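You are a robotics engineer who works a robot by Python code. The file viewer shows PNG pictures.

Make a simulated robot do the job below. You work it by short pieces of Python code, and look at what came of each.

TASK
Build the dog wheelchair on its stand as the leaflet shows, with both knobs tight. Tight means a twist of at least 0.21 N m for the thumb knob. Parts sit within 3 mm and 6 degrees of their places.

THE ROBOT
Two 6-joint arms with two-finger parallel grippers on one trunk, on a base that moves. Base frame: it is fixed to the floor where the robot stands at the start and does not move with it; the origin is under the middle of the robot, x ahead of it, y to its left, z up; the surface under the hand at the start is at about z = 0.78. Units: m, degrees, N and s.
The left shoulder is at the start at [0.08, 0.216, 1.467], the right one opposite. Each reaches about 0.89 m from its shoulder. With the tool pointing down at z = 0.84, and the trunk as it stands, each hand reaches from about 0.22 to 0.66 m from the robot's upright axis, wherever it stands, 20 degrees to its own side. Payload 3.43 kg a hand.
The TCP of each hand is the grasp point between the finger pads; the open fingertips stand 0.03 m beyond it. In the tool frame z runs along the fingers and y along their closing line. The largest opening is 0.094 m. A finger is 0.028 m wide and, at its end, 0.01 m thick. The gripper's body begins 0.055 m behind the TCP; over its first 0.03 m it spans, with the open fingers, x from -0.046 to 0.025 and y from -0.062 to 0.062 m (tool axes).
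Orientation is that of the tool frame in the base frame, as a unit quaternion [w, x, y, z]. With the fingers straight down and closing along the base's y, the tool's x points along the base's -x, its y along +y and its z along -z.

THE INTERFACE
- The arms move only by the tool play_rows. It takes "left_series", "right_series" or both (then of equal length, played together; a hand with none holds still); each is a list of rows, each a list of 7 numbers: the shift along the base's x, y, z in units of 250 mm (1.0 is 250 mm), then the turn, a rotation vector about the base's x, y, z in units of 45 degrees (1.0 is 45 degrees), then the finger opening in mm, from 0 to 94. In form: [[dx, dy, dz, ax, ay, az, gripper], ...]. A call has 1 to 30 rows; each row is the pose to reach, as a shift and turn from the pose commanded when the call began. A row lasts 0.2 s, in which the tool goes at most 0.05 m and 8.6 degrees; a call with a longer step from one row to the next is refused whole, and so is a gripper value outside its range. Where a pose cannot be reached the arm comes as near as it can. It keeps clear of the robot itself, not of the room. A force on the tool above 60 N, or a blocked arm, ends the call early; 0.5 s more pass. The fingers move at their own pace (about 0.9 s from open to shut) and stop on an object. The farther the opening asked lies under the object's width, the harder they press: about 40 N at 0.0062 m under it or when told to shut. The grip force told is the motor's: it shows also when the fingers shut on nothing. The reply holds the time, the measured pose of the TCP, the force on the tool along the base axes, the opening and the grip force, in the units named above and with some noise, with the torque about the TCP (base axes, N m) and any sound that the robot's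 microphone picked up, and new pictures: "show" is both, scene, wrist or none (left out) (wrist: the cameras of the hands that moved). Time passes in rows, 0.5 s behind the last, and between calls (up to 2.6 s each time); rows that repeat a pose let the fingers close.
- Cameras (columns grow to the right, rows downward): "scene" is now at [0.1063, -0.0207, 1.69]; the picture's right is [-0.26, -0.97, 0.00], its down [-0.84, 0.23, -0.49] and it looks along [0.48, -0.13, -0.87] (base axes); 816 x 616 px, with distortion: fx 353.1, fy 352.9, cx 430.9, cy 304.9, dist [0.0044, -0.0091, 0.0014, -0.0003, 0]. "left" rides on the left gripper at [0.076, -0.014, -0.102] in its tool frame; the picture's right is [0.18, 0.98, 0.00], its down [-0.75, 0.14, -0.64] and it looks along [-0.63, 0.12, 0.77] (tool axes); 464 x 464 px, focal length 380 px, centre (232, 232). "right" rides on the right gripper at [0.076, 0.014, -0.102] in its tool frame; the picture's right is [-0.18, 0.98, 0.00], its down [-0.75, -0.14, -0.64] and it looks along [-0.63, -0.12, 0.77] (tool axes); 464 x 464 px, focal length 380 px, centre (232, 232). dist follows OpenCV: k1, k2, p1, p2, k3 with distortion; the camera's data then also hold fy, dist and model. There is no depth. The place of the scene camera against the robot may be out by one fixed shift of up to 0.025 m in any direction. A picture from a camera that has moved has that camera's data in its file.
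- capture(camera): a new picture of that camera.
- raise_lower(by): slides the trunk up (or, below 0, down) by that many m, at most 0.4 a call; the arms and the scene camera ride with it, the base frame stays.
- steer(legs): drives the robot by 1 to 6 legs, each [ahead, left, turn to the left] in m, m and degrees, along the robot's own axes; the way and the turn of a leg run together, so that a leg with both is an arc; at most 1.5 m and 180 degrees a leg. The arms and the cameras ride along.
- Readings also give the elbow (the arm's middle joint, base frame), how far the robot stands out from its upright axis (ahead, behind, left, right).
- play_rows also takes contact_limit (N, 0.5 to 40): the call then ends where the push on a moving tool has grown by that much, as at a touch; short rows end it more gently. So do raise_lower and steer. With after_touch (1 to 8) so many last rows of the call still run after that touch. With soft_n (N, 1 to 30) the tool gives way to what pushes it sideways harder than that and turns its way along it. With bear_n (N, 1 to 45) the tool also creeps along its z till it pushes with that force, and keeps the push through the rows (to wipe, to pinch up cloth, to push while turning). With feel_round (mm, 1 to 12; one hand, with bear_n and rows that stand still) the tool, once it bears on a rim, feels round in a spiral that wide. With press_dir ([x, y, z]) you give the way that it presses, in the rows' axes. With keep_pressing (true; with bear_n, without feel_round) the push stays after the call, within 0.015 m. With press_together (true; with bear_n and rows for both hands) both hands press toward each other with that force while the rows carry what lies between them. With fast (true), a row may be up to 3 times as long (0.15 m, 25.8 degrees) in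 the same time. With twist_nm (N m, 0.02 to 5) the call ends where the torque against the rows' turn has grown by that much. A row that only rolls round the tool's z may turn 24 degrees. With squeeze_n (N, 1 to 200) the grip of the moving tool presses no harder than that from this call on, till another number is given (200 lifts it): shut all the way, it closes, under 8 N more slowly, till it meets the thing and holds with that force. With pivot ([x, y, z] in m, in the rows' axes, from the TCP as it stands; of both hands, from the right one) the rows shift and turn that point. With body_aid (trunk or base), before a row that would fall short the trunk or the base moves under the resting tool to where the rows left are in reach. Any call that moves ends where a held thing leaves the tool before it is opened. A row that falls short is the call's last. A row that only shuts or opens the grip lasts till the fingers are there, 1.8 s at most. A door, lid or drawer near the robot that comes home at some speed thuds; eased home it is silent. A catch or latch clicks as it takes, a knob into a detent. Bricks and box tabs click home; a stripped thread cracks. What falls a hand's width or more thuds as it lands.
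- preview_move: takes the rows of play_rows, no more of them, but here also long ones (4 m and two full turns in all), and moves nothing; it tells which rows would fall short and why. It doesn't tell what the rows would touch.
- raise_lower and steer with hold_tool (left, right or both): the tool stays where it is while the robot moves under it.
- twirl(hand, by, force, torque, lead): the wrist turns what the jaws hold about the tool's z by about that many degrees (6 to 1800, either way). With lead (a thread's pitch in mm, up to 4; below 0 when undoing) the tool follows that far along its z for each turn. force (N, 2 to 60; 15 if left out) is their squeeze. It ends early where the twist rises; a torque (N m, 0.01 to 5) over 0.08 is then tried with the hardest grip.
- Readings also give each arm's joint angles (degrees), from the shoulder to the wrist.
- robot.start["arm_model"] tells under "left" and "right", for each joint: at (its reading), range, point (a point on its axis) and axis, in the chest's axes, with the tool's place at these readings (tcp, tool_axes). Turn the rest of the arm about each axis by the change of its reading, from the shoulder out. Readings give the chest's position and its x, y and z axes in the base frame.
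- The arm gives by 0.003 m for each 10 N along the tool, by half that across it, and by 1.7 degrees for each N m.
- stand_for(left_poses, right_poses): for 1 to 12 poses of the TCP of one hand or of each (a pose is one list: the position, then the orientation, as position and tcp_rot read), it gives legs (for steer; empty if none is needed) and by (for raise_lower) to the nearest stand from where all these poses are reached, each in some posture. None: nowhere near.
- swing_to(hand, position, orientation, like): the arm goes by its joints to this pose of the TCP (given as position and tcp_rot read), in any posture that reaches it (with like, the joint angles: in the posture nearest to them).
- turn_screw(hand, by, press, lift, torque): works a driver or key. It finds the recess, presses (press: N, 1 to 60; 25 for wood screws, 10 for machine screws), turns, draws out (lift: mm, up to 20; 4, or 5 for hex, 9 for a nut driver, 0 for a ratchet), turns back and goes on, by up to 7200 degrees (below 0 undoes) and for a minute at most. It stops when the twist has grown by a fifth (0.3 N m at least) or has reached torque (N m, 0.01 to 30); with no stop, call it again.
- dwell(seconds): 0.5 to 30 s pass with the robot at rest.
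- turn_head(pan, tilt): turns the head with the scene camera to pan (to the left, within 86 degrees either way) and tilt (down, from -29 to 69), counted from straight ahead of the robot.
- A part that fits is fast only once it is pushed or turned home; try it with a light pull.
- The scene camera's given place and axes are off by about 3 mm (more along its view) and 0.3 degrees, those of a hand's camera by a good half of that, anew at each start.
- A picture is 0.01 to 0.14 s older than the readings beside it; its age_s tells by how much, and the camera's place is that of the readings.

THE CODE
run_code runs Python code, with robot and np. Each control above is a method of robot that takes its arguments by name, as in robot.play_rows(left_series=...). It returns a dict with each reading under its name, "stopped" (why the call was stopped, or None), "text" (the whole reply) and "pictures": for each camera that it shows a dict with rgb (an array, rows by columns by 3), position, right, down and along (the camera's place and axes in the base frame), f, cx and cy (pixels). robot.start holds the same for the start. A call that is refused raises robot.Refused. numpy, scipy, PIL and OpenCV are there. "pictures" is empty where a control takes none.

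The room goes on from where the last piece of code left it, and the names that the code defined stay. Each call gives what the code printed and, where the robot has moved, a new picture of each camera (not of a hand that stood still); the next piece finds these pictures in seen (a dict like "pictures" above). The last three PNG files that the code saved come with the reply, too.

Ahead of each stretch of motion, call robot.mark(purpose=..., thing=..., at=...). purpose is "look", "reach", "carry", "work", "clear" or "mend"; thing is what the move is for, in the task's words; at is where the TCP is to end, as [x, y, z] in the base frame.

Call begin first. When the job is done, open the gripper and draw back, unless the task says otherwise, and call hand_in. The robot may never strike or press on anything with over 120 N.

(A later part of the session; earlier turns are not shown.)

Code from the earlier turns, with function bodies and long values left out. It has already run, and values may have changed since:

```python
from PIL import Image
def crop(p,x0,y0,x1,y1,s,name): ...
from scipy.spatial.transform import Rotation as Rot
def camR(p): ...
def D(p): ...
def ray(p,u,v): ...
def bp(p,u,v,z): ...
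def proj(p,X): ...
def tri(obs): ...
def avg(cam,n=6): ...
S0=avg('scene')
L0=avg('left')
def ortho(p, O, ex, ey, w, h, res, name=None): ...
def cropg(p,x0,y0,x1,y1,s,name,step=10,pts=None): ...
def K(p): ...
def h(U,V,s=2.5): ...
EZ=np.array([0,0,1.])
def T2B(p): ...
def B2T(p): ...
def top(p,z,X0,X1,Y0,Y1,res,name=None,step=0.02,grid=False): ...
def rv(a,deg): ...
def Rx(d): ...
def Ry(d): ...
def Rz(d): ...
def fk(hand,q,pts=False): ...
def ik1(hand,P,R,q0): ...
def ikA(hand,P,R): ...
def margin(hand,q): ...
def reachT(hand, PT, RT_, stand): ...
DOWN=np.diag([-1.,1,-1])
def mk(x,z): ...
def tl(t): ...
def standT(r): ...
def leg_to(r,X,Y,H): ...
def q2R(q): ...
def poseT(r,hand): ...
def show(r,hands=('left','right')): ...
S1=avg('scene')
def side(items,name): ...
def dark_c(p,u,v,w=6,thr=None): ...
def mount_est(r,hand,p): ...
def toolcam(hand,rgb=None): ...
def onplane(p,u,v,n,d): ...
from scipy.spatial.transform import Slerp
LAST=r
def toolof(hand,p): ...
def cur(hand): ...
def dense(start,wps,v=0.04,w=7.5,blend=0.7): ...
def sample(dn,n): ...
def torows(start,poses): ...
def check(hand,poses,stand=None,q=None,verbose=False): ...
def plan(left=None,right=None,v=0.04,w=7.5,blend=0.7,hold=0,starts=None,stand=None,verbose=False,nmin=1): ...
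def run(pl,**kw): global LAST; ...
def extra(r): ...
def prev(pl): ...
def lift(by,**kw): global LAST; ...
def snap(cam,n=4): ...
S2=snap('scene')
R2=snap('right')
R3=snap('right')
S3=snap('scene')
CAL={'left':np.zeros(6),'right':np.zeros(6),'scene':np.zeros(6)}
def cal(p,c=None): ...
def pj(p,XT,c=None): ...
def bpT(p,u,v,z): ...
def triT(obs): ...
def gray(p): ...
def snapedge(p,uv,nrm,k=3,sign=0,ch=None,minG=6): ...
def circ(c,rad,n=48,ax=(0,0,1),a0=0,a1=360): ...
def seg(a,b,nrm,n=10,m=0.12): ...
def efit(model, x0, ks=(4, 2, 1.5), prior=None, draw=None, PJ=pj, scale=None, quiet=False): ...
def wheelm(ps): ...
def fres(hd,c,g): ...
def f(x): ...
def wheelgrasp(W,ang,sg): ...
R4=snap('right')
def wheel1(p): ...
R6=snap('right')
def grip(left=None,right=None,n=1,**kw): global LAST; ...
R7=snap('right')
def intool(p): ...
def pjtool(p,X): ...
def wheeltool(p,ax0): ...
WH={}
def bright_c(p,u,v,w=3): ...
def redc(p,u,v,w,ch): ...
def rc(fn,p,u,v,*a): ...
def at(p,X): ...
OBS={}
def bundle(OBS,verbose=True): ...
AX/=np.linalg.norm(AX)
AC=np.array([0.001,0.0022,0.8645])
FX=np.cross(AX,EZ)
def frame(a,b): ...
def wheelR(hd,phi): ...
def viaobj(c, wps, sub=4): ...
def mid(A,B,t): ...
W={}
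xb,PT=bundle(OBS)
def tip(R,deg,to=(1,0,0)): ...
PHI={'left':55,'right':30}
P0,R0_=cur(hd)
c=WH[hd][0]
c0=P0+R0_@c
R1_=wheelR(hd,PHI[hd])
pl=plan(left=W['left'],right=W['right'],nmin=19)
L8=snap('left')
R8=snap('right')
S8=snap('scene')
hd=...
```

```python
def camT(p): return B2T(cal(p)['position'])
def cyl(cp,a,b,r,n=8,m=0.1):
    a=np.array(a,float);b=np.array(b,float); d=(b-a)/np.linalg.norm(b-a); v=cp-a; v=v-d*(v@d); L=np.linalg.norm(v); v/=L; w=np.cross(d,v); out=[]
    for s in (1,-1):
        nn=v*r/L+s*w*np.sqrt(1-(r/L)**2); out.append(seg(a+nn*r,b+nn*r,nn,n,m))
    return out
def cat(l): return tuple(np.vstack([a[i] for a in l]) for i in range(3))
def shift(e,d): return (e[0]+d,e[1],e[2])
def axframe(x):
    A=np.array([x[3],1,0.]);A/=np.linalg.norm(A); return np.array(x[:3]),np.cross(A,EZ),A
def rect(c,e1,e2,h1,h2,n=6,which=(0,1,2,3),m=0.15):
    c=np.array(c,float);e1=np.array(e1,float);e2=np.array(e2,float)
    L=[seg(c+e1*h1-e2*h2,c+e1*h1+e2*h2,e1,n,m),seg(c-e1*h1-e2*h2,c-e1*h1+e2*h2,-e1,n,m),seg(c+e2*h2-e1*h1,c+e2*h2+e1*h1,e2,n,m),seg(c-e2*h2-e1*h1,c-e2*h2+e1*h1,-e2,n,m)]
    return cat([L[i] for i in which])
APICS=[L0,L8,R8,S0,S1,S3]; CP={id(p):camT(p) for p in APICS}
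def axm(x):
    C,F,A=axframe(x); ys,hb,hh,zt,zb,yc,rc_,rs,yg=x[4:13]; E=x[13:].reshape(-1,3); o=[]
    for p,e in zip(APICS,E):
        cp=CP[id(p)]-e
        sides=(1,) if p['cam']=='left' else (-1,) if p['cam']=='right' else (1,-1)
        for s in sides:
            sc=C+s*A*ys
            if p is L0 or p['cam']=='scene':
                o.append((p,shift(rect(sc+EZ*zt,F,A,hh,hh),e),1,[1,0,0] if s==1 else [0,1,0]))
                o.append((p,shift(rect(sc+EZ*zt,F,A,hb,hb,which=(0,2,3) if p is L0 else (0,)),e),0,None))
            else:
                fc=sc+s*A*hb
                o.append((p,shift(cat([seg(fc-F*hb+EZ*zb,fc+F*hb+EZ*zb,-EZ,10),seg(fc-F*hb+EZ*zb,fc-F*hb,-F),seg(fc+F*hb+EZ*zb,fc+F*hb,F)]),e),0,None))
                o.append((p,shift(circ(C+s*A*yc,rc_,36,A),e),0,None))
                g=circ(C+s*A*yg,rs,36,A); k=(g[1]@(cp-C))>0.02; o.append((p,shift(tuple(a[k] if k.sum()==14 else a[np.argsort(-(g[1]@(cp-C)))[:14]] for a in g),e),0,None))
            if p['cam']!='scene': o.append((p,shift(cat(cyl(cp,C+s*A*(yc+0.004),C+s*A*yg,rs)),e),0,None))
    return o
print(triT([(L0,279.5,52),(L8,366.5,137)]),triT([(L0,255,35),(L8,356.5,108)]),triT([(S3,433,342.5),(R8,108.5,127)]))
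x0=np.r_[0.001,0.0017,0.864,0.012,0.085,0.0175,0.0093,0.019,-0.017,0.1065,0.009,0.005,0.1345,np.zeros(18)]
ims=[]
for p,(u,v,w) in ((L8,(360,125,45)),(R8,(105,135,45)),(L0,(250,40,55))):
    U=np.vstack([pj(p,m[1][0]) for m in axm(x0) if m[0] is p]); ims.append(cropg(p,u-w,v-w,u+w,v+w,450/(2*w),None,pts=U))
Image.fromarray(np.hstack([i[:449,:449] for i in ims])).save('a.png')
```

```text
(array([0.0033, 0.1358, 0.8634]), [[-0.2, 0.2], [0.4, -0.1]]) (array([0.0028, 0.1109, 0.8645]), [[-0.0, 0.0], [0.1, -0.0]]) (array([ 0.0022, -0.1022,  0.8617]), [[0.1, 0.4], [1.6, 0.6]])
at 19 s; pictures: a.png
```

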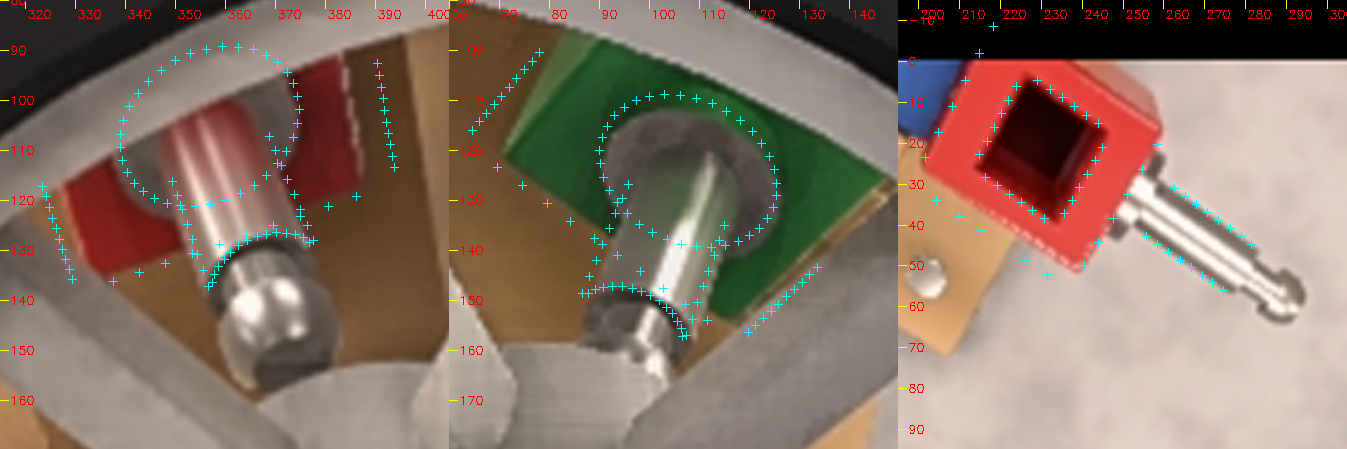

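```python
def axm(x):
    C,F,A=axframe(x); ys,hb,hh,zt,zb,yc,rc_,rs,yg,hx,hhx=x[4:15]; E=x[15:].reshape(-1,3); o=[]
    for p,e in zip(APICS,E):
        cp=CP[id(p)]-e
        sides=(1,) if p['cam']=='left' else (-1,) if p['cam']=='right' else (1,-1)
        for s in sides:
            sc=C+s*A*ys
            if p is L0 or p['cam']=='scene':
                o.append((p,shift(rect(sc+EZ*zt,F,A,hhx,hh),e),1,[1,0,0] if s==1 else [0,1,0]))
                o.append((p,shift(rect(sc+EZ*zt,F,A,hx,hb,which=(0,2,3) if p is L0 else (0,)),e),0,None))
            else:
                fc=sc+s*A*hb
                o.append((p,shift(cat([seg(fc-F*hx+EZ*zb,fc+F*hx+EZ*zb,-EZ,10),seg(fc-F*hx+EZ*zb,fc-F*hx,-F),seg(fc+F*hx+EZ*zb,fc+F*hx,F)]),e),0,None))
                o.append((p,shift(circ(C+s*A*yc,rc_,36,A),e),0,None))
                g=circ(C+s*A*yg,rs,36,A); k=np.sort(np.argsort(-(g[1]@(CP[id(p)]-AC)))[:14]); o.append((p,shift(tuple(a[k] for a in g),e),-1,None))
            if p['cam']!='scene': o.append((p,shift(cat(cyl(cp,C+s*A*(yc+0.004),C+s*A*yg,rs)),e),0,None))
    return o
x0=np.r_[0.0015,0.0017,0.8635,0.008,0.085,0.0175,0.0093,0.019,-0.0165,0.1065,0.009,0.005,0.1345,0.0145,0.009,np.zeros(18)]
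prior=np.r_[[.01]*3,.02,[.003]*11,[.0008]*18]
xa=efit(axm,x0,ks=(4,3,2,1.5),prior=prior,scale=0.001); print((xa*1000).round(1))
ims=[]
for p,(u,v,w) in ((L8,(360,125,45)),(R8,(105,135,45)),(L0,(250,40,55))):
    U=np.vstack([pj(p,m[1][0]) for m in axm(xa) if m[0] is p]); ims.append(cropg(p,u-w,v-w,u+w,v+w,450/(2*w),None,pts=U))
Image.fromarray(np.hstack([i[:449,:449] for i in ims])).save('a.png')
C,F,A=axframe(xa)
for hd,p,s,e in (('left',L8,1,xa[18:21]),('right',R8,-1,xa[21:24])):
    P_,R_=toolof(hd,p); c,a=WH[hd]; inner=P_+R_@(c-a*0.026); d=inner-(C+e); print(hd,'hub inner face rel. axle: fwd %.4f along %.4f up %.4f'%(d@F,d@A,d[2]),'axis',R_@a, 'reading',poseT(LAST,hd)[0]-P_)
```

```text
fit n 380 median|res| 0.10
[  1.6   1.8 864.8   8.7  85.4  17.8   8.6  17.5 -15.9 109.5   9.    5.1 137.3  14.5   8.7  -0.1  -0.4   0.1   0.5   0.6   0.   -0.5   0.   -0.1
  -0.1   0.5   0.3   0.1  -0.2  -0.4   0.2  -0.3  -0. ]
left hub inner face rel. axle: fwd -0.0004 along 0.1614 up -0.0032 axis [0.01   0.9999 0.0061] reading [-0.0001 -0.0023  0.0018]
right hub inner face rel. axle: fwd -0.0015 along -0.1591 up 0.0043 axis [-0.0138 -0.9999  0.0058] reading [-0.0009  0.0008  0.0008]
at 19 s; pictures: a.png
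```

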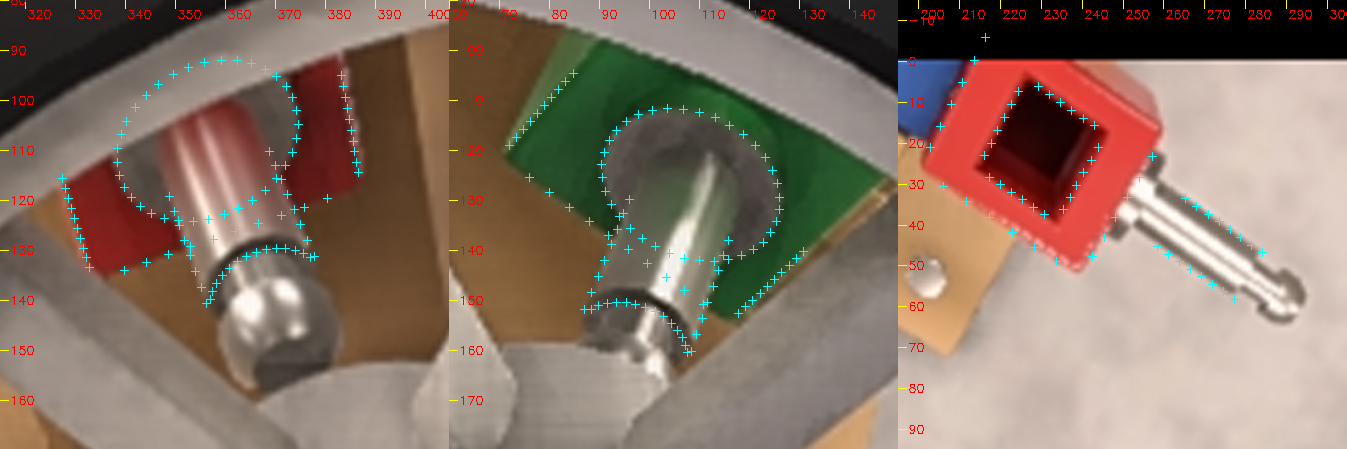

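```python
AC,FX,AX=axframe(xa); W={};St={}
for hd,p,s,e in (('left',L8,1,xa[18:21]),('right',R8,-1,xa[21:24])):
    P_,R_=toolof(hd,p); St[hd]=(P_,R_); c,a=WH[hd]; ci=c-a*0.026; c0=P_+R_@ci; R1_=wheelR(hd,PHI[hd]); C=AC+e
    y0=abs((c0-C)@AX); off=c0-(C+s*AX*y0)
    W[hd]=viaobj(ci,[(c0,R_,0),(C+s*AX*(y0-0.005)+off*(0.7 if s<0 else 0.3),R1_,0),(C+s*AX*0.1505,R1_,0),(C+s*AX*0.1065,R1_,0)],sub=1)
pl=plan(left=W['left'],right=W['right'],starts=St,v=0.004,blend=0.3)
robot.mark(purpose='carry',thing='wheels',at=list(T2B(W['left'][-1][0])))
r=run(pl,contact_limit=8)
L9=snap('left');R9=snap('right')
for hd,p in (('left',L9),('right',R9)):
    m,gt=wheeltool(intool(p),WH[hd][1]); x=efit(m,np.r_[WH[hd][0],0,0],ks=(8,4,2),PJ=pjtool); c,a=gt(x); P_,R_=toolof(hd,p); d=P_+R_@(c-a*0.026)-AC
    print(hd,c,np.degrees(x[3:]),'inner face fwd %.4f along %.4f up %.4f'%(d@FX,d@AX,d[2]))
```

```text
check left rows 16 min margin 4.5 max step 0.5 elbow z 1.01 unreach [] end q [  18.    8.    0.   73.   82. -104.   44.]
 check right rows 16 min margin 3.3 max step 1.0 elbow z 1.00 unreach [] end q [  22.    2.    0.   82.   85. -105.   24.]
t 22.9 stopped None stand [-0.4094  0.003   0.6     1.3618]
  left [0.0535 0.1427 0.9022] z [ 0.065 -0.993 -0.094] x [-0.575 -0.114  0.81 ] F [ 0.3  3.3 -0.3] M [ 0.07 -0.01 -0.13] w 0.0213 39.6 q [18.7, 7.7, 0.0, 73.3, 82.0, -104.4, 43.8]
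  right [ 0.0332 -0.1392  0.9213] z [ 0.102  0.993 -0.062] x [-0.843  0.12   0.525] F [-1.2 -2.2 -2.2] M [-0.17 -0.02  0.09] w 0.022 40.3 q [21.5, 1.8, 0.0, 82.9, 84.9, -104.7, 25.3]
left joints allow a turn about the tool's z of: [210.0, -120.0] | right joints allow a turn about the tool's z of: [140.0, -190.0]
  fit n 94 median|res| 0.18
left [0.0013 0.0628 0.0088] [ 0.0243 -0.0197] inner face fwd -0.0007 along 0.1072 up 0.0008
  fit n 93 median|res| 0.18
right [-0.0007 -0.0629  0.0091] [0.056  0.0514] inner face fwd -0.0001 along -0.1081 up 0.0019
at 23 s; pictures: scene, right, left
```

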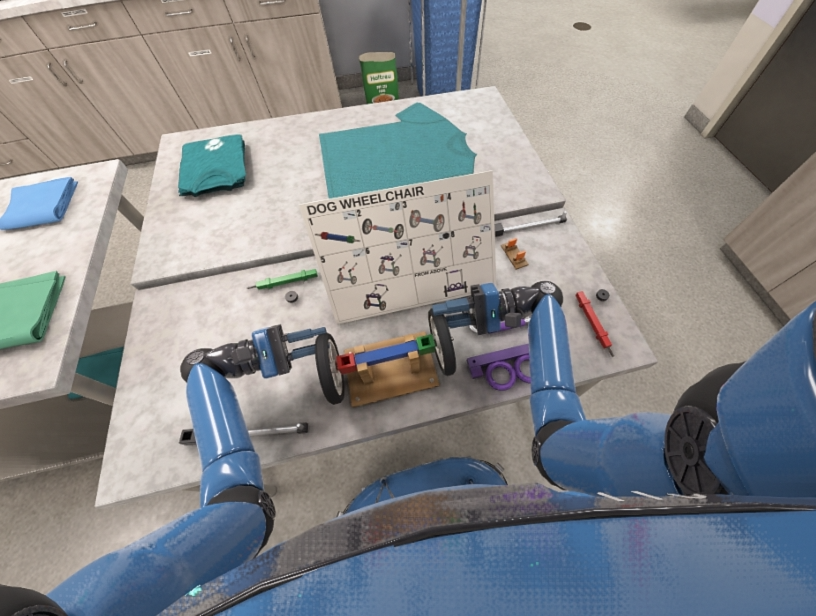

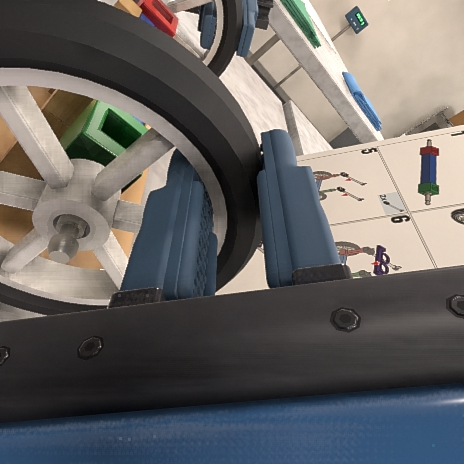

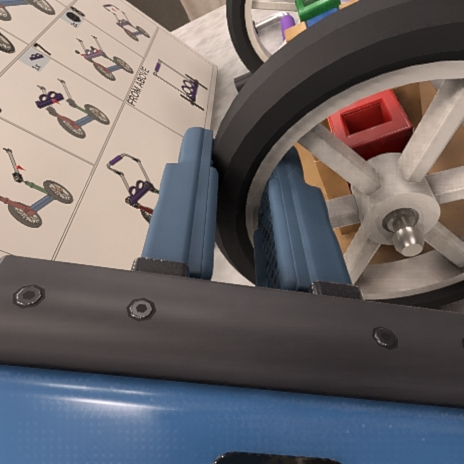

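```python
a=cropg(L9,355,180,450,275,7,None);b=cropg(R9,22,185,117,280,7,None);Image.fromarray(np.hstack([a,b])).save('a.png')
cropg(L9,0,0,215,240,5.5,'b.png',step=40)
cropg(R3,295,55,385,210,7,'c.png')
```

```text
at 23 s; pictures: a.png, b.png, c.png
```

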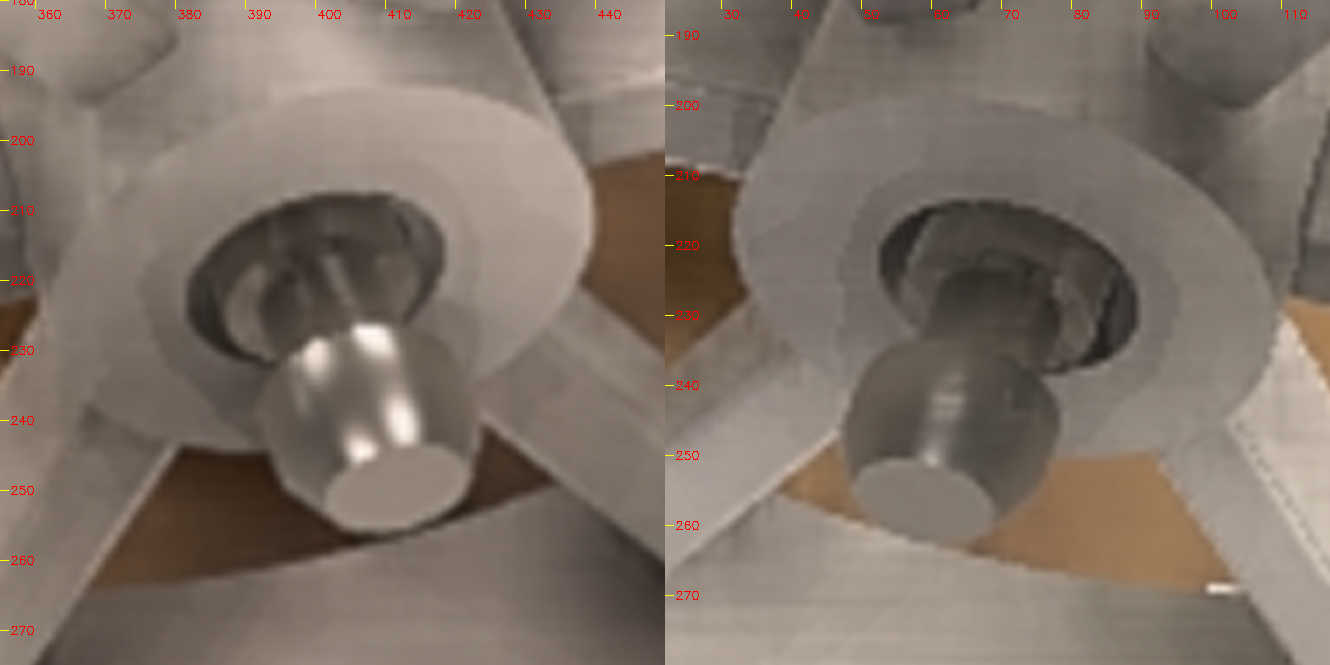

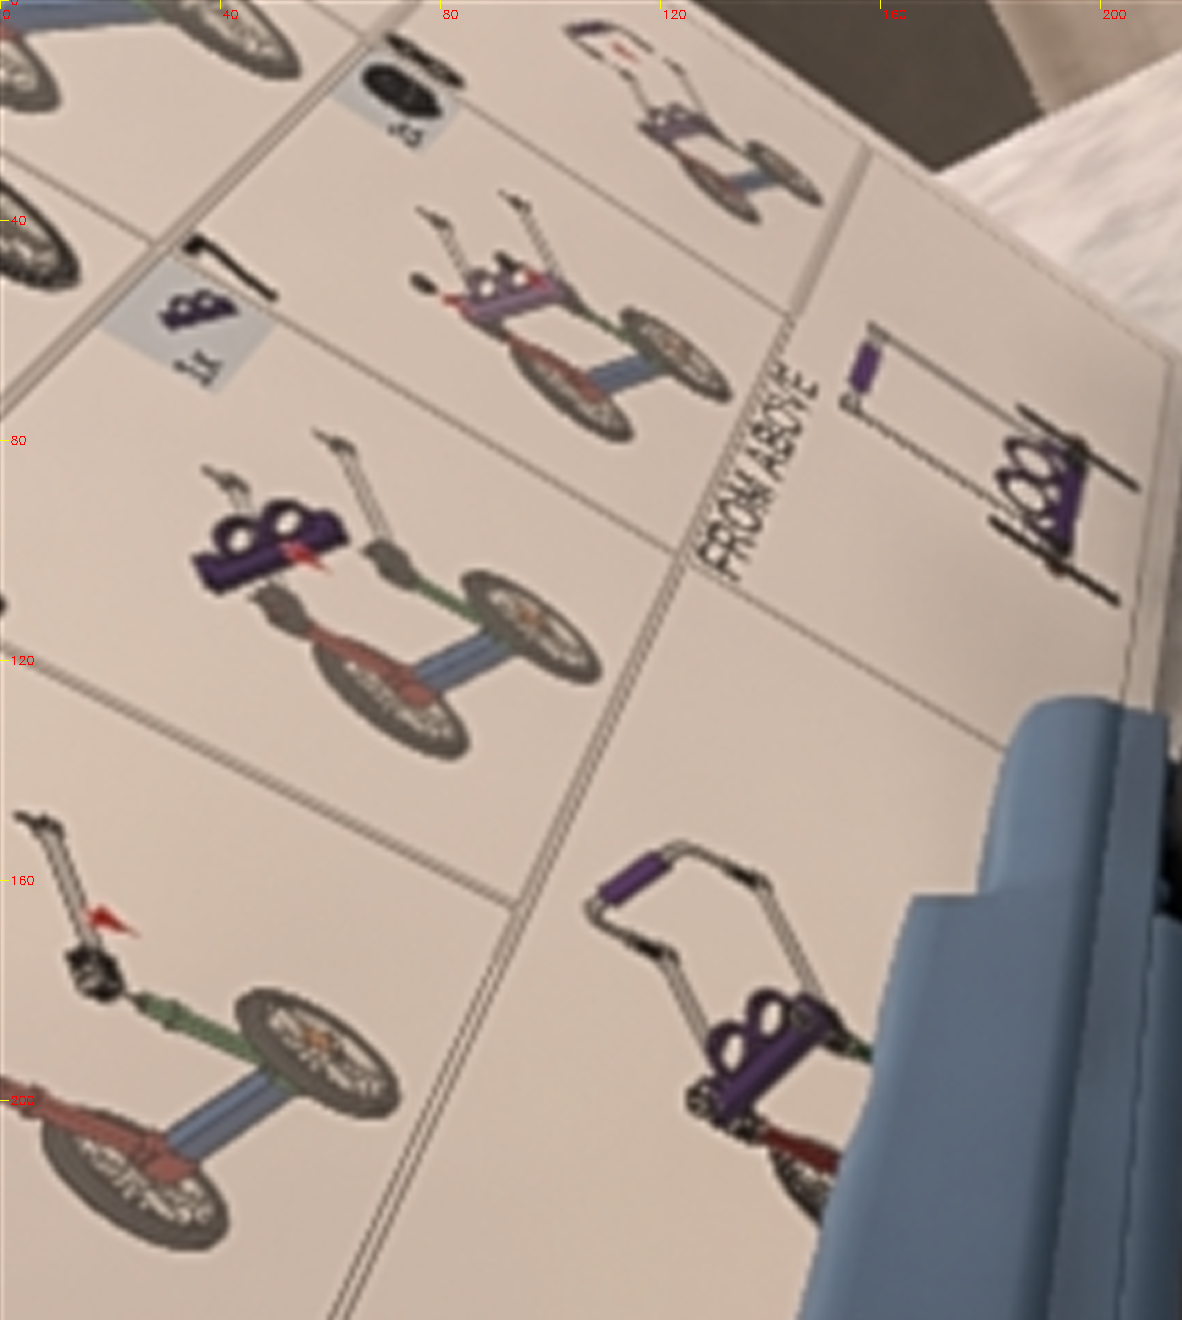

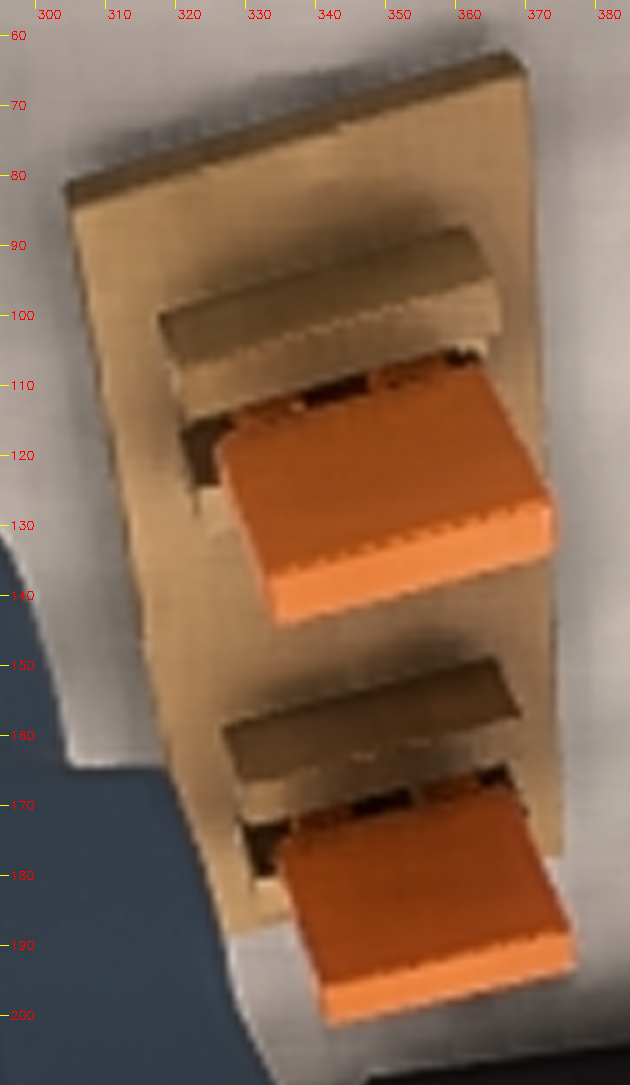

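```python
a=cropg(R4,320,100,440,280,5,None);b=cropg(R7,335,140,455,320,5,None);Image.fromarray(np.hstack([a,b])).save('a.png')
def c2(U,V): return (275+U/8,V/8)
def c3(U,V): return (295+U/7,55+V/7)
for nm,a,b in (('near top far-right',c2(260,552),c3(277,624)),('near top far-left',c2(493,476),c3(553,552)),('near top near-left',c2(490,423),c3(551,496)),('near top near-right',c2(248,501),c3(268,580)),('near bottom near-right',c2(228,400),c3(233,425)),('near bottom near-left',c2(440,345),c3(482,362)),
  ('far top far-right',c2(330,968),c3(331,1027)),('far top far-left',c2(541,912),c3(575,968)),('far top near-left',c2(538,868),c3(572,928)),('far top near-right',c2(318,925),c3(320,988)),('wall top',c2(455,258),c3(497,275)),('wall foot',c2(437,226),c3(467,228)),('plate',c2(475,78),c3(526,72))):
    print(nm,triT([(R2,*a),(R3,*b)]))
```

```text
near top far-right (array([ 0.2158, -0.4143,  0.826 ]), [[0.1, -0.0], [-0.1, 0.1]])
near top far-left (array([ 0.212 , -0.3925,  0.8277]), [[0.0, -0.0], [-0.0, 0.0]])
near top near-left (array([ 0.2076, -0.3926,  0.8262]), [[-0.0, 0.0], [0.1, -0.0]])
near top near-right (array([ 0.2094, -0.4156,  0.8287]), [[0.1, -0.0], [-0.1, 0.0]])
near bottom near-right (array([ 0.2099, -0.4138,  0.8042]), [[0.2, -0.1], [-0.2, 0.1]])
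near bottom near-left (array([ 0.2092, -0.3922,  0.8022]), [[0.4, -0.3], [-0.6, 0.3]])
far top far-right (array([ 0.2617, -0.4089,  0.8276]), [[0.1, -0.0], [-0.1, 0.0]])
far top far-left (array([ 0.2602, -0.3861,  0.826 ]), [[0.3, -0.2], [-0.4, 0.2]])
far top near-left (array([ 0.255 , -0.3867,  0.826 ]), [[0.1, -0.1], [-0.2, 0.1]])
far top near-right (array([ 0.2561, -0.4101,  0.8279]), [[0.0, -0.0], [-0.0, 0.0]])
wall top (array([ 0.2019, -0.3908,  0.8008]), [[0.0, -0.0], [-0.1, 0.0]])
wall foot (array([ 0.2022, -0.3908,  0.7915]), [[-0.1, 0.1], [0.1, -0.1]])
plate (array([ 0.189 , -0.3871,  0.7917]), [[0.1, -0.1], [-0.2, 0.1]])
at 23 s; pictures: a.png
```

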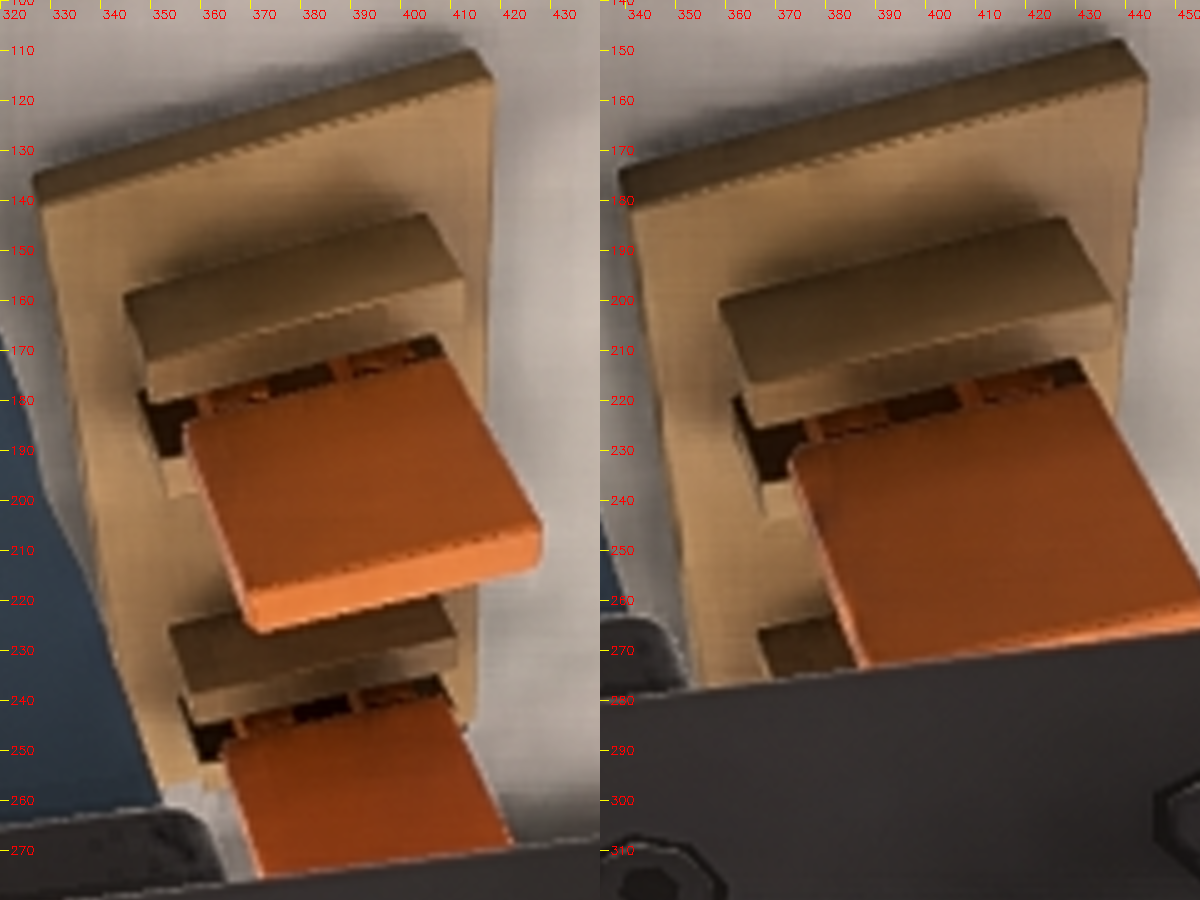

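```python
CPICS=[R2,R3,R4,R6]
def clipm(x):
    o=[];E=x[12:].reshape(-1,3); yaw,zt,hw,ht,Hh=x[4:9]; f=np.array([np.cos(yaw),np.sin(yaw),0]); l=np.cross(EZ,f)
    for p,e in zip(CPICS,E):
        o+=[(a,shift(b,e),c,d) for a,b,c,d in wheelm([p])([x[9],x[10],0.803,0.0585,0.0532,0.806,0.014])]
        for k in (0,1):
            if p is R6 and k==1: continue
            c=np.array([x[2*k],x[2*k+1],zt]); L=[]
            if p in (R2,R3) if False else (p is R2 or p is R3 or (p is R4 and k==0)): L+=[rect(c,f,l,ht,hw,which=(0,)),rect(c,f,l,ht,hw,which=(1,))]
            L+=[seg(c-f*ht+l*hw-EZ*0.006,c-f*ht+l*hw-EZ*Hh,l),seg(c+f*ht-l*hw-EZ*0.006,c+f*ht-l*hw-EZ*Hh,-l),seg(c-f*ht-l*hw-EZ*Hh,c-f*ht+l*hw-EZ*Hh,-EZ)]
            o.append((p,shift(cat(L),e),0,None))
    return o
x0=np.r_[0.2135,-0.4035,0.261,-0.398,np.radians(6.5),0.823,0.011,0.0025,0.024,0.1795,-0.5263,0,np.zeros(12)]
xc=efit(clipm,x0,ks=(5,4,3,2),prior=np.r_[[.01]*4,.1,.01,.002,.002,.004,.003,.003,1,[.0008]*12],scale=0.001); print((xc*1000).round(1),np.degrees(xc[4]))
ims=[]
for p,(u,v,w) in ((R2,(320,80,50)),(R3,(350,150,60)),(R4,(390,215,65))):
    U=np.vstack([pj(p,m[1][0]) for m in clipm(xc) if m[0] is p]); ims.append(cropg(p,u-w,v-w,u+w,v+w,450/(2*w),None,pts=U))
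Image.fromarray(np.hstack([i[:449,:449] for i in ims])).save('a.png')
st=standT(LAST)
def mg(hd,P_,R_,cz,st=st):
    rr=reachT(hd,P_,R_,(*st[:3],cz)); return max(a[0] for a in rr) if rr else '-'
for t in (0,10,20,30):
    for nm,P_,R_ in (('far pick',[0.25,-0.398,0.835],Rz(6.5)@Ry(-t)@DOWN),('L put',[0,0.155,0.93],Rz(-90)@Ry(-t)@DOWN),('R put',[0,-0.155,0.93],Rz(90)@Ry(-t)@DOWN)):
        print(t,nm,[mg('right',P_,R_,cz) for cz in (1.30,1.33,1.36,1.39,1.42,1.45)])
print('green',[mg('left',[0.297,0.225,0.81],mk([0,1,0],[0,-np.sin(np.radians(t)),-np.cos(np.radians(t))]),cz) for t in (0,30) for cz in (1.2,1.24,1.28,1.32,1.36)])
```

```text
fit n 626 median|res| 0.15
[ 211.9 -403.   259.2 -397.3  122.1  824.    11.2    2.6   25.7  179.3 -526.5   -0.     0.3   -0.4    1.2    0.8    0.2    0.9   -0.9    0.8   -0.8
   -0.4   -0.3    0.6] 6.994272049865535
0 far pick [np.float64(25.4), np.float64(31.5), '-', '-', '-', '-']
0 L put [np.float64(-7.1), np.float64(-2.5), np.float64(2.2), np.float64(7.1), np.float64(12.1), np.float64(17.3)]
0 R put [np.float64(-18.3), np.float64(-12.6), np.float64(-6.9), np.float64(-1.3), np.float64(4.2), np.float64(9.6)]
10 far pick [np.float64(27.9), np.float64(33.6), np.float64(40.2), np.float64(29.7), '-', '-']
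10 L put [np.float64(-11.3), np.float64(-6.8), np.float64(-2.2), np.float64(2.7), np.float64(7.7), np.float64(13.0)]
10 R put [np.float64(-16.5), np.float64(-10.8), np.float64(-5.3), np.float64(0.2), np.float64(5.6), np.float64(11.0)]
20 far pick [np.float64(33.5), np.float64(38.9), np.float64(44.7), np.float64(44.9), np.float64(33.2), '-']
20 L put [np.float64(-14.3), np.float64(-9.9), np.float64(-5.3), np.float64(-0.4), np.float64(4.8), np.float64(10.4)]
20 R put [np.float64(-14.0), np.float64(-8.7), np.float64(-3.5), np.float64(1.6), np.float64(6.7), np.float64(11.8)]
30 far pick [np.float64(41.1), np.float64(46.3), np.float64(51.8), np.float64(52.5), np.float64(42.9), np.float64(28.1)]
30 L put [np.float64(-16.2), np.float64(-11.9), np.float64(-7.2), np.float64(-2.0), np.float64(3.8), np.float64(10.8)]
30 R put [np.float64(-11.1), np.float64(-6.5), np.float64(-1.9), np.float64(2.7), np.float64(7.3), np.float64(11.9)]
green [np.float64(17.1), np.float64(24.8), np.float64(17.9), '-', '-', np.float64(20.7), '-', '-', '-', '-']
at 23 s; pictures: a.png
```

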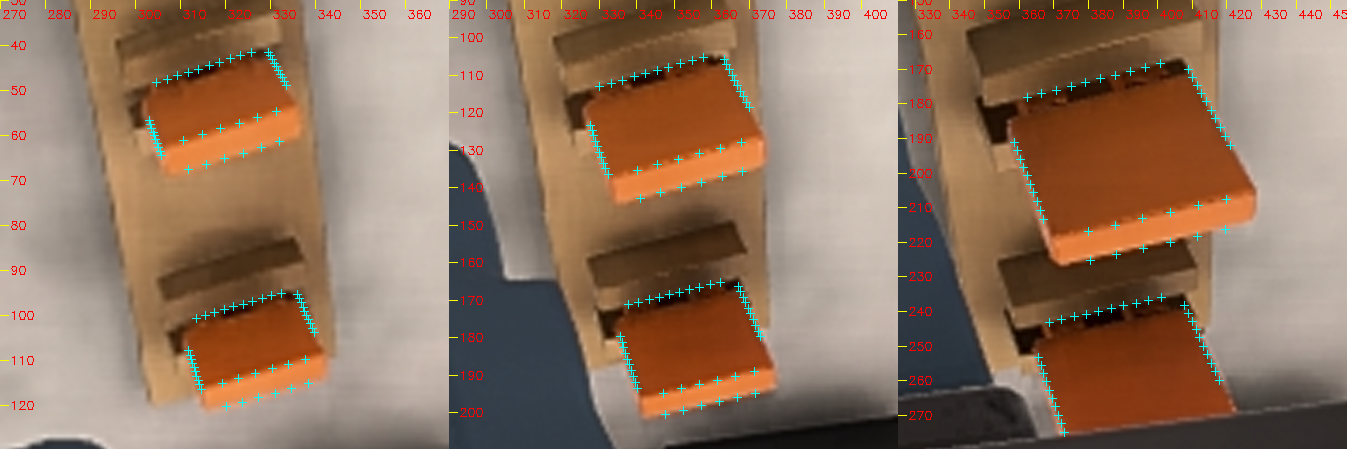

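```python
TC=22
def clipgrasp(c,yaw):
    R=Rz(yaw)@Ry(-TC)@DOWN; f=Rz(yaw)[:,0]; Cn=np.array([c[0],c[1],0.810])+0.005*f
    return Cn+0.014*R[:,0]-0.030*R[:,2],R
pc,Rc_=clipgrasp(xc[0:2],7.0); print(pc)
robot.mark(purpose='clear',thing='wheels',at=list(T2B([0.033,-0.18,0.922])))
r=grip(left=29,right=29)
sL=cur('left');sR=cur('right')
RG45=mk([0,-1,0],[0,-1,-1])
wl_=[(sL[0]+AX*0.036,sL[1],29,0.018),(sL[0]+AX*0.06+[0.01,0,0.005],sL[1],29),([0.17,0.34,0.92],RG45,29)]
wr_=[(sR[0]-AX*0.036,sR[1],29,0.018),(sR[0]-AX*0.06+[0.005,0,0.005],tip(sR[1],6),29),([0.08,-0.34,0.93],tip(mid(sR[1],Rc_,0.55),14),31),([0.15,-0.402,0.905],mid(sR[1],Rc_,0.95),32),(pc+[-0.004,0,0.034],Rc_,32,0.03)]
pl=plan(left=wl_,right=wr_,verbose=True); prev(pl)
```

```text
[ 0.1928 -0.4054  0.8326]
t 23.6 stopped None stand [-0.4094  0.003   0.6     1.3618]
  left [0.0536 0.1407 0.9024] z [ 0.06  -0.994 -0.093] x [-0.574 -0.111  0.811] F [ 0.8 -0.1  0.3] M [-0.01 -0.   -0.01] w 0.0293 0.0 q [18.5, 7.8, 0.0, 73.1, 82.0, -104.3, 43.8]
  right [ 0.0319 -0.1403  0.922 ] z [ 0.103  0.993 -0.055] x [-0.843  0.116  0.525] F [ 0.4 -0.7  0.4] M [-0.02  0.   -0.03] w 0.0294 0.2 q [21.5, 1.9, 0.0, 82.6, 85.3, -104.7, 25.1]
left joints allow a turn about the tool's z of: [210.0, -120.0] | right joints allow a turn about the tool's z of: [140.0, -190.0]
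    0 [0.0538 0.1456 0.9009] [  19.    8.    0.   73.   82. -104.   43.] elbow [-0.25  0.25  1.01]
    1 [0.054  0.1543 0.901 ] [  20.    9.    0.   72.   82. -106.   43.] elbow [-0.25  0.25  1.01]
    2 [0.0546 0.1641 0.9012] [  21.    9.    0.   71.   81. -107.   43.] elbow [-0.24  0.25  1.01]
    3 [0.0563 0.175  0.9019] [  22.   10.    0.   70.   81. -108.   43.] elbow [-0.24  0.26  1.01]
    4 [0.06   0.1874 0.9033] [  24.   12.    0.   69.   80. -109.   43.] elbow [-0.23  0.26  1.01]
    5 [0.0659 0.2004 0.905 ] [  25.   13.    0.   68.   79. -110.   44.] elbow [-0.23  0.27  1.02]
    6 [0.0731 0.2126 0.9067] [  26.   14.    0.   67.   77. -110.   45.] elbow [-0.22  0.28  1.02]
    7 [0.0809 0.2238 0.908 ] [  27.   16.    0.   67.   75. -110.   48.] elbow [-0.21  0.28  1.02]
    8 [0.0888 0.2344 0.9092] [  27.   17.    0.   68.   72. -110.   50.] elbow [-0.21  0.29  1.03]
    9 [0.0967 0.2447 0.9102] [  28.   19.    0.   67.   70. -110.   53.] elbow [-0.2   0.29  1.03]
    10 [0.1046 0.255  0.9113] [  28.   20.    0.   67.   67. -110.   56.] elbow [-0.19  0.3   1.03]
    11 [0.1126 0.2653 0.9123] [  28.   22.    0.   67.   64. -110.   58.] elbow [-0.18  0.3   1.04]
    12 [0.1205 0.2756 0.9134] [  28.   24.    0.   66.   61. -111.   60.] elbow [-0.17  0.31  1.04]
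    13 [0.1284 0.2859 0.9145] [  28.   26.    0.   65.   58. -111.   62.] elbow [-0.17  0.31  1.05]
    14 [0.1363 0.2962 0.9155] [  28.   27.    0.   64.   55. -111.   64.] elbow [-0.16  0.32  1.06]
    15 [0.1443 0.3065 0.9166] [  28.   30.    0.   62.   52. -111.   66.] elbow [-0.15  0.32  1.07]
    16 [0.1522 0.3168 0.9176] [  28.   32.    0.   60.   49. -111.   67.] elbow [-0.14  0.33  1.07]
    17 [0.1601 0.3271 0.9187] [  28.   34.    0.   57.   46. -111.   69.] elbow [-0.13  0.33  1.08]
    18 [0.1674 0.3366 0.9196] [  27.   37.    0.   55.   43. -110.   70.] elbow [-0.12  0.33  1.09]
    19 [0.17 0.34 0.92] [  27.   37.    0.   54.   42. -110.   70.] elbow [-0.11  0.34  1.1 ]
 check left rows 20 min margin 4.2 max step 3.2 elbow z 1.01 unreach [] end q [  27.   37.    0.   54.   42. -110.   70.]
    0 [ 0.032  -0.1467  0.9231] [  23.    3.    0.   82.   85. -106.   25.] elbow [-0.28 -0.23  1.  ]
    1 [ 0.0321 -0.1631  0.9233] [  25.    3.    0.   81.   85. -108.   25.] elbow [-0.27 -0.24  1.  ]
    2 [ 0.0339 -0.1836  0.925 ] [  28.    4.    0.   81.   85. -109.   24.] elbow [-0.27 -0.24  1.  ]
    3 [ 0.0384 -0.2052  0.9274] [  31.    4.    0.   82.   83. -109.   24.] elbow [-0.27 -0.24  1.  ]
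    4 [ 0.0436 -0.2236  0.9283] [  33.    6.    0.   84.   78. -110.   21.] elbow [-0.27 -0.25  1.  ]
    5 [ 0.0489 -0.2406  0.9286] [  34.    7.    0.   86.   74. -111.   18.] elbow [-0.26 -0.26  1.01]
    6 [ 0.0542 -0.2575  0.9289] [  35.    8.    0.   88.   69. -111.   14.] elbow [-0.26 -0.26  1.01]
    7 [ 0.0595 -0.2744  0.9291] [  36.    9.    0.   90.   64. -111.   10.] elbow [-0.25 -0.26  1.01]
    8 [ 0.0648 -0.2914  0.9293] [  36.   10.    0.   92.   59. -111.    6.] elbow [-0.25 -0.27  1.01]
    9 [ 0.0701 -0.3083  0.9296] [  37.   10.    0.   94.   55. -110.    1.] elbow [-0.25 -0.27  1.01]
    10 [ 0.0757 -0.325   0.9296] [  37.   11.    0.   96.   50. -108.   -3.] elbow [-0.24 -0.27  1.01]
    11 [ 0.0833 -0.3401  0.9283] [  37.   11.    0.   97.   45. -107.   -8.] elbow [-0.24 -0.28  1.01]
    12 [ 0.0945 -0.3526  0.9248] [  36.   13.    0.   96.   40. -105.  -12.] elbow [-0.23 -0.28  1.02]
    13 [ 0.1071 -0.364   0.9203] [  34.   14.    0.   95.   34. -104.  -16.] elbow [-0.22 -0.28  1.02]
    14 [ 0.1199 -0.3753  0.9158] [  32.   16.    0.   94.   28. -101.  -21.] elbow [-0.21 -0.28  1.02]
    15 [ 0.1327 -0.3865  0.9111] [ 30.  17.   0.  93.  23. -99. -25.] elbow [-0.21 -0.28  1.03]
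    16 [ 0.1465 -0.3965  0.9044] [ 29.  18.   0.  91.  17. -95. -28.] elbow [-0.2  -0.28  1.03]
    17 [ 0.1637 -0.4024  0.8908] [ 27.  19.   0.  87.  14. -89. -30.] elbow [-0.19 -0.28  1.03]
    18 [ 0.182  -0.4048  0.8733] [ 26.  21.   0.  81.  12. -84. -31.] elbow [-0.18 -0.28  1.04]
    19 [ 0.1888 -0.4054  0.8666] [ 25.  21.   0.  79.  12. -81. -32.] elbow [-0.18 -0.28  1.04]
 check right rows 20 min margin 4.0 max step 5.9 elbow z 1.00 unreach [] end q [ 25.  21.   0.  79.  12. -81. -32.]
every row is in reach
at 24 s; pictures: scene, right, left
```

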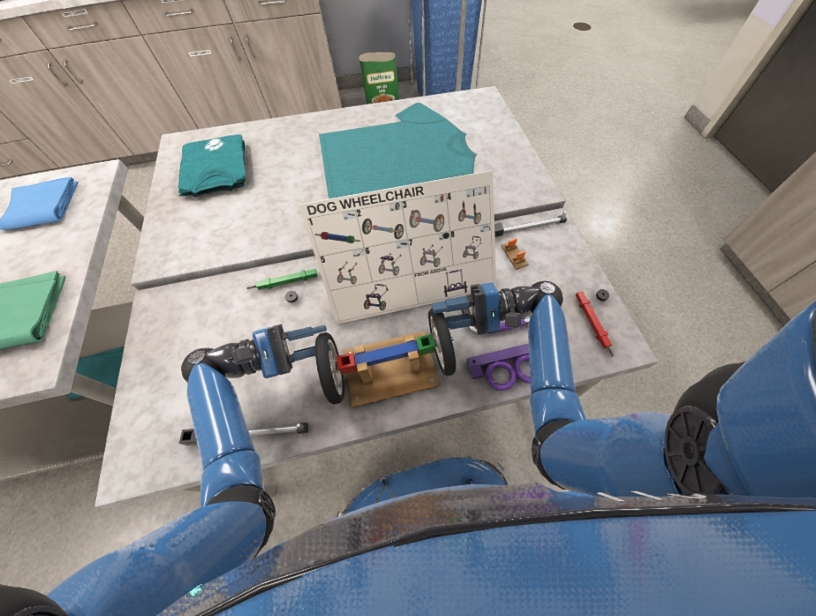

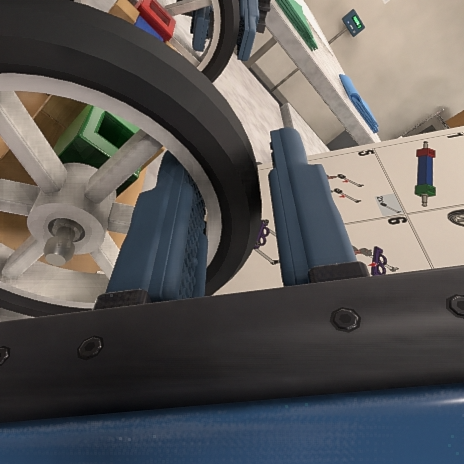

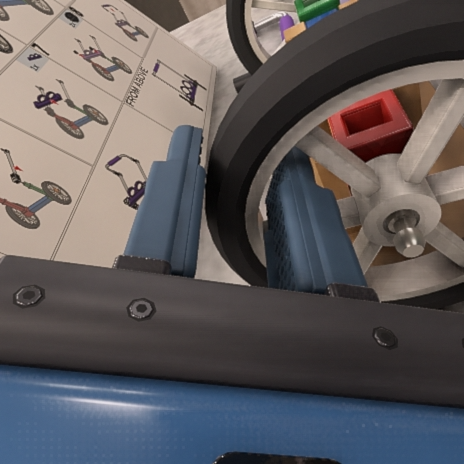

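```python
robot.mark(purpose='reach',thing='first clip',at=list(T2B(pc)))
r=run(pl)
R10=snap('right');L10=snap('left');S10=snap('scene')
def clip1(p,H=0.0225):
    def m(x):
        f=np.array([np.cos(x[3]),np.sin(x[3]),0]); l=np.cross(EZ,f); c=x[:3]; ht,hw=0.0026,0.0112; s=np.sign((camT(p)-c)@l)
        return [(p,cat([rect(c,f,l,ht,hw,which=(0,1),n=10),seg(c-f*ht+l*hw*s-EZ*0.002,c-f*ht+l*hw*s-EZ*H,l*s),seg(c-f*ht-l*hw*s-EZ*0.002,c-f*ht-l*hw*s-EZ*H,-l*s)]),0,None)]
    return m
x=efit(clip1(R10),[xc[0],xc[1],0.824,xc[4]],ks=(6,4,2),prior=[.003,.003,.0008,.01],draw='a.png'); print(x,toolof('right',R10)[0]-pc)
cropg(S10,300,290,480,420,6,'b.png')
```

```text
t 28.1 stopped None stand [-0.4094  0.003   0.6     1.3618]
  left [0.1709 0.3395 0.9204] z [-0.001 -0.713 -0.701] x [-0.001 -0.701  0.713] F [0.1 0.3 0.5] M [ 0.03 -0.02  0.02] w 0.0293 0.1 q [27.6, 37.5, 0.0, 53.2, 42.0, -110.1, 69.9]
  right [ 0.1886 -0.4045  0.8653] z [ 0.372  0.047 -0.927] x [-0.92  -0.115 -0.375] F [ 0.1  0.3 -1. ] M [0.   0.02 0.  ] w 0.0311 0.1 q [24.9, 20.7, 0.0, 79.7, 11.5, -81.4, -31.4]
left joints allow a turn about the tool's z of: [240.0, -100.0] | right joints allow a turn about the tool's z of: [200.0, -140.0]
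  fit n 43 median|res| 0.19
[ 0.2085 -0.4017  0.8287  0.1216] [-0.0035  0.0023  0.0359]
at 28 s; pictures: scene, right, left, a.png, b.png
```

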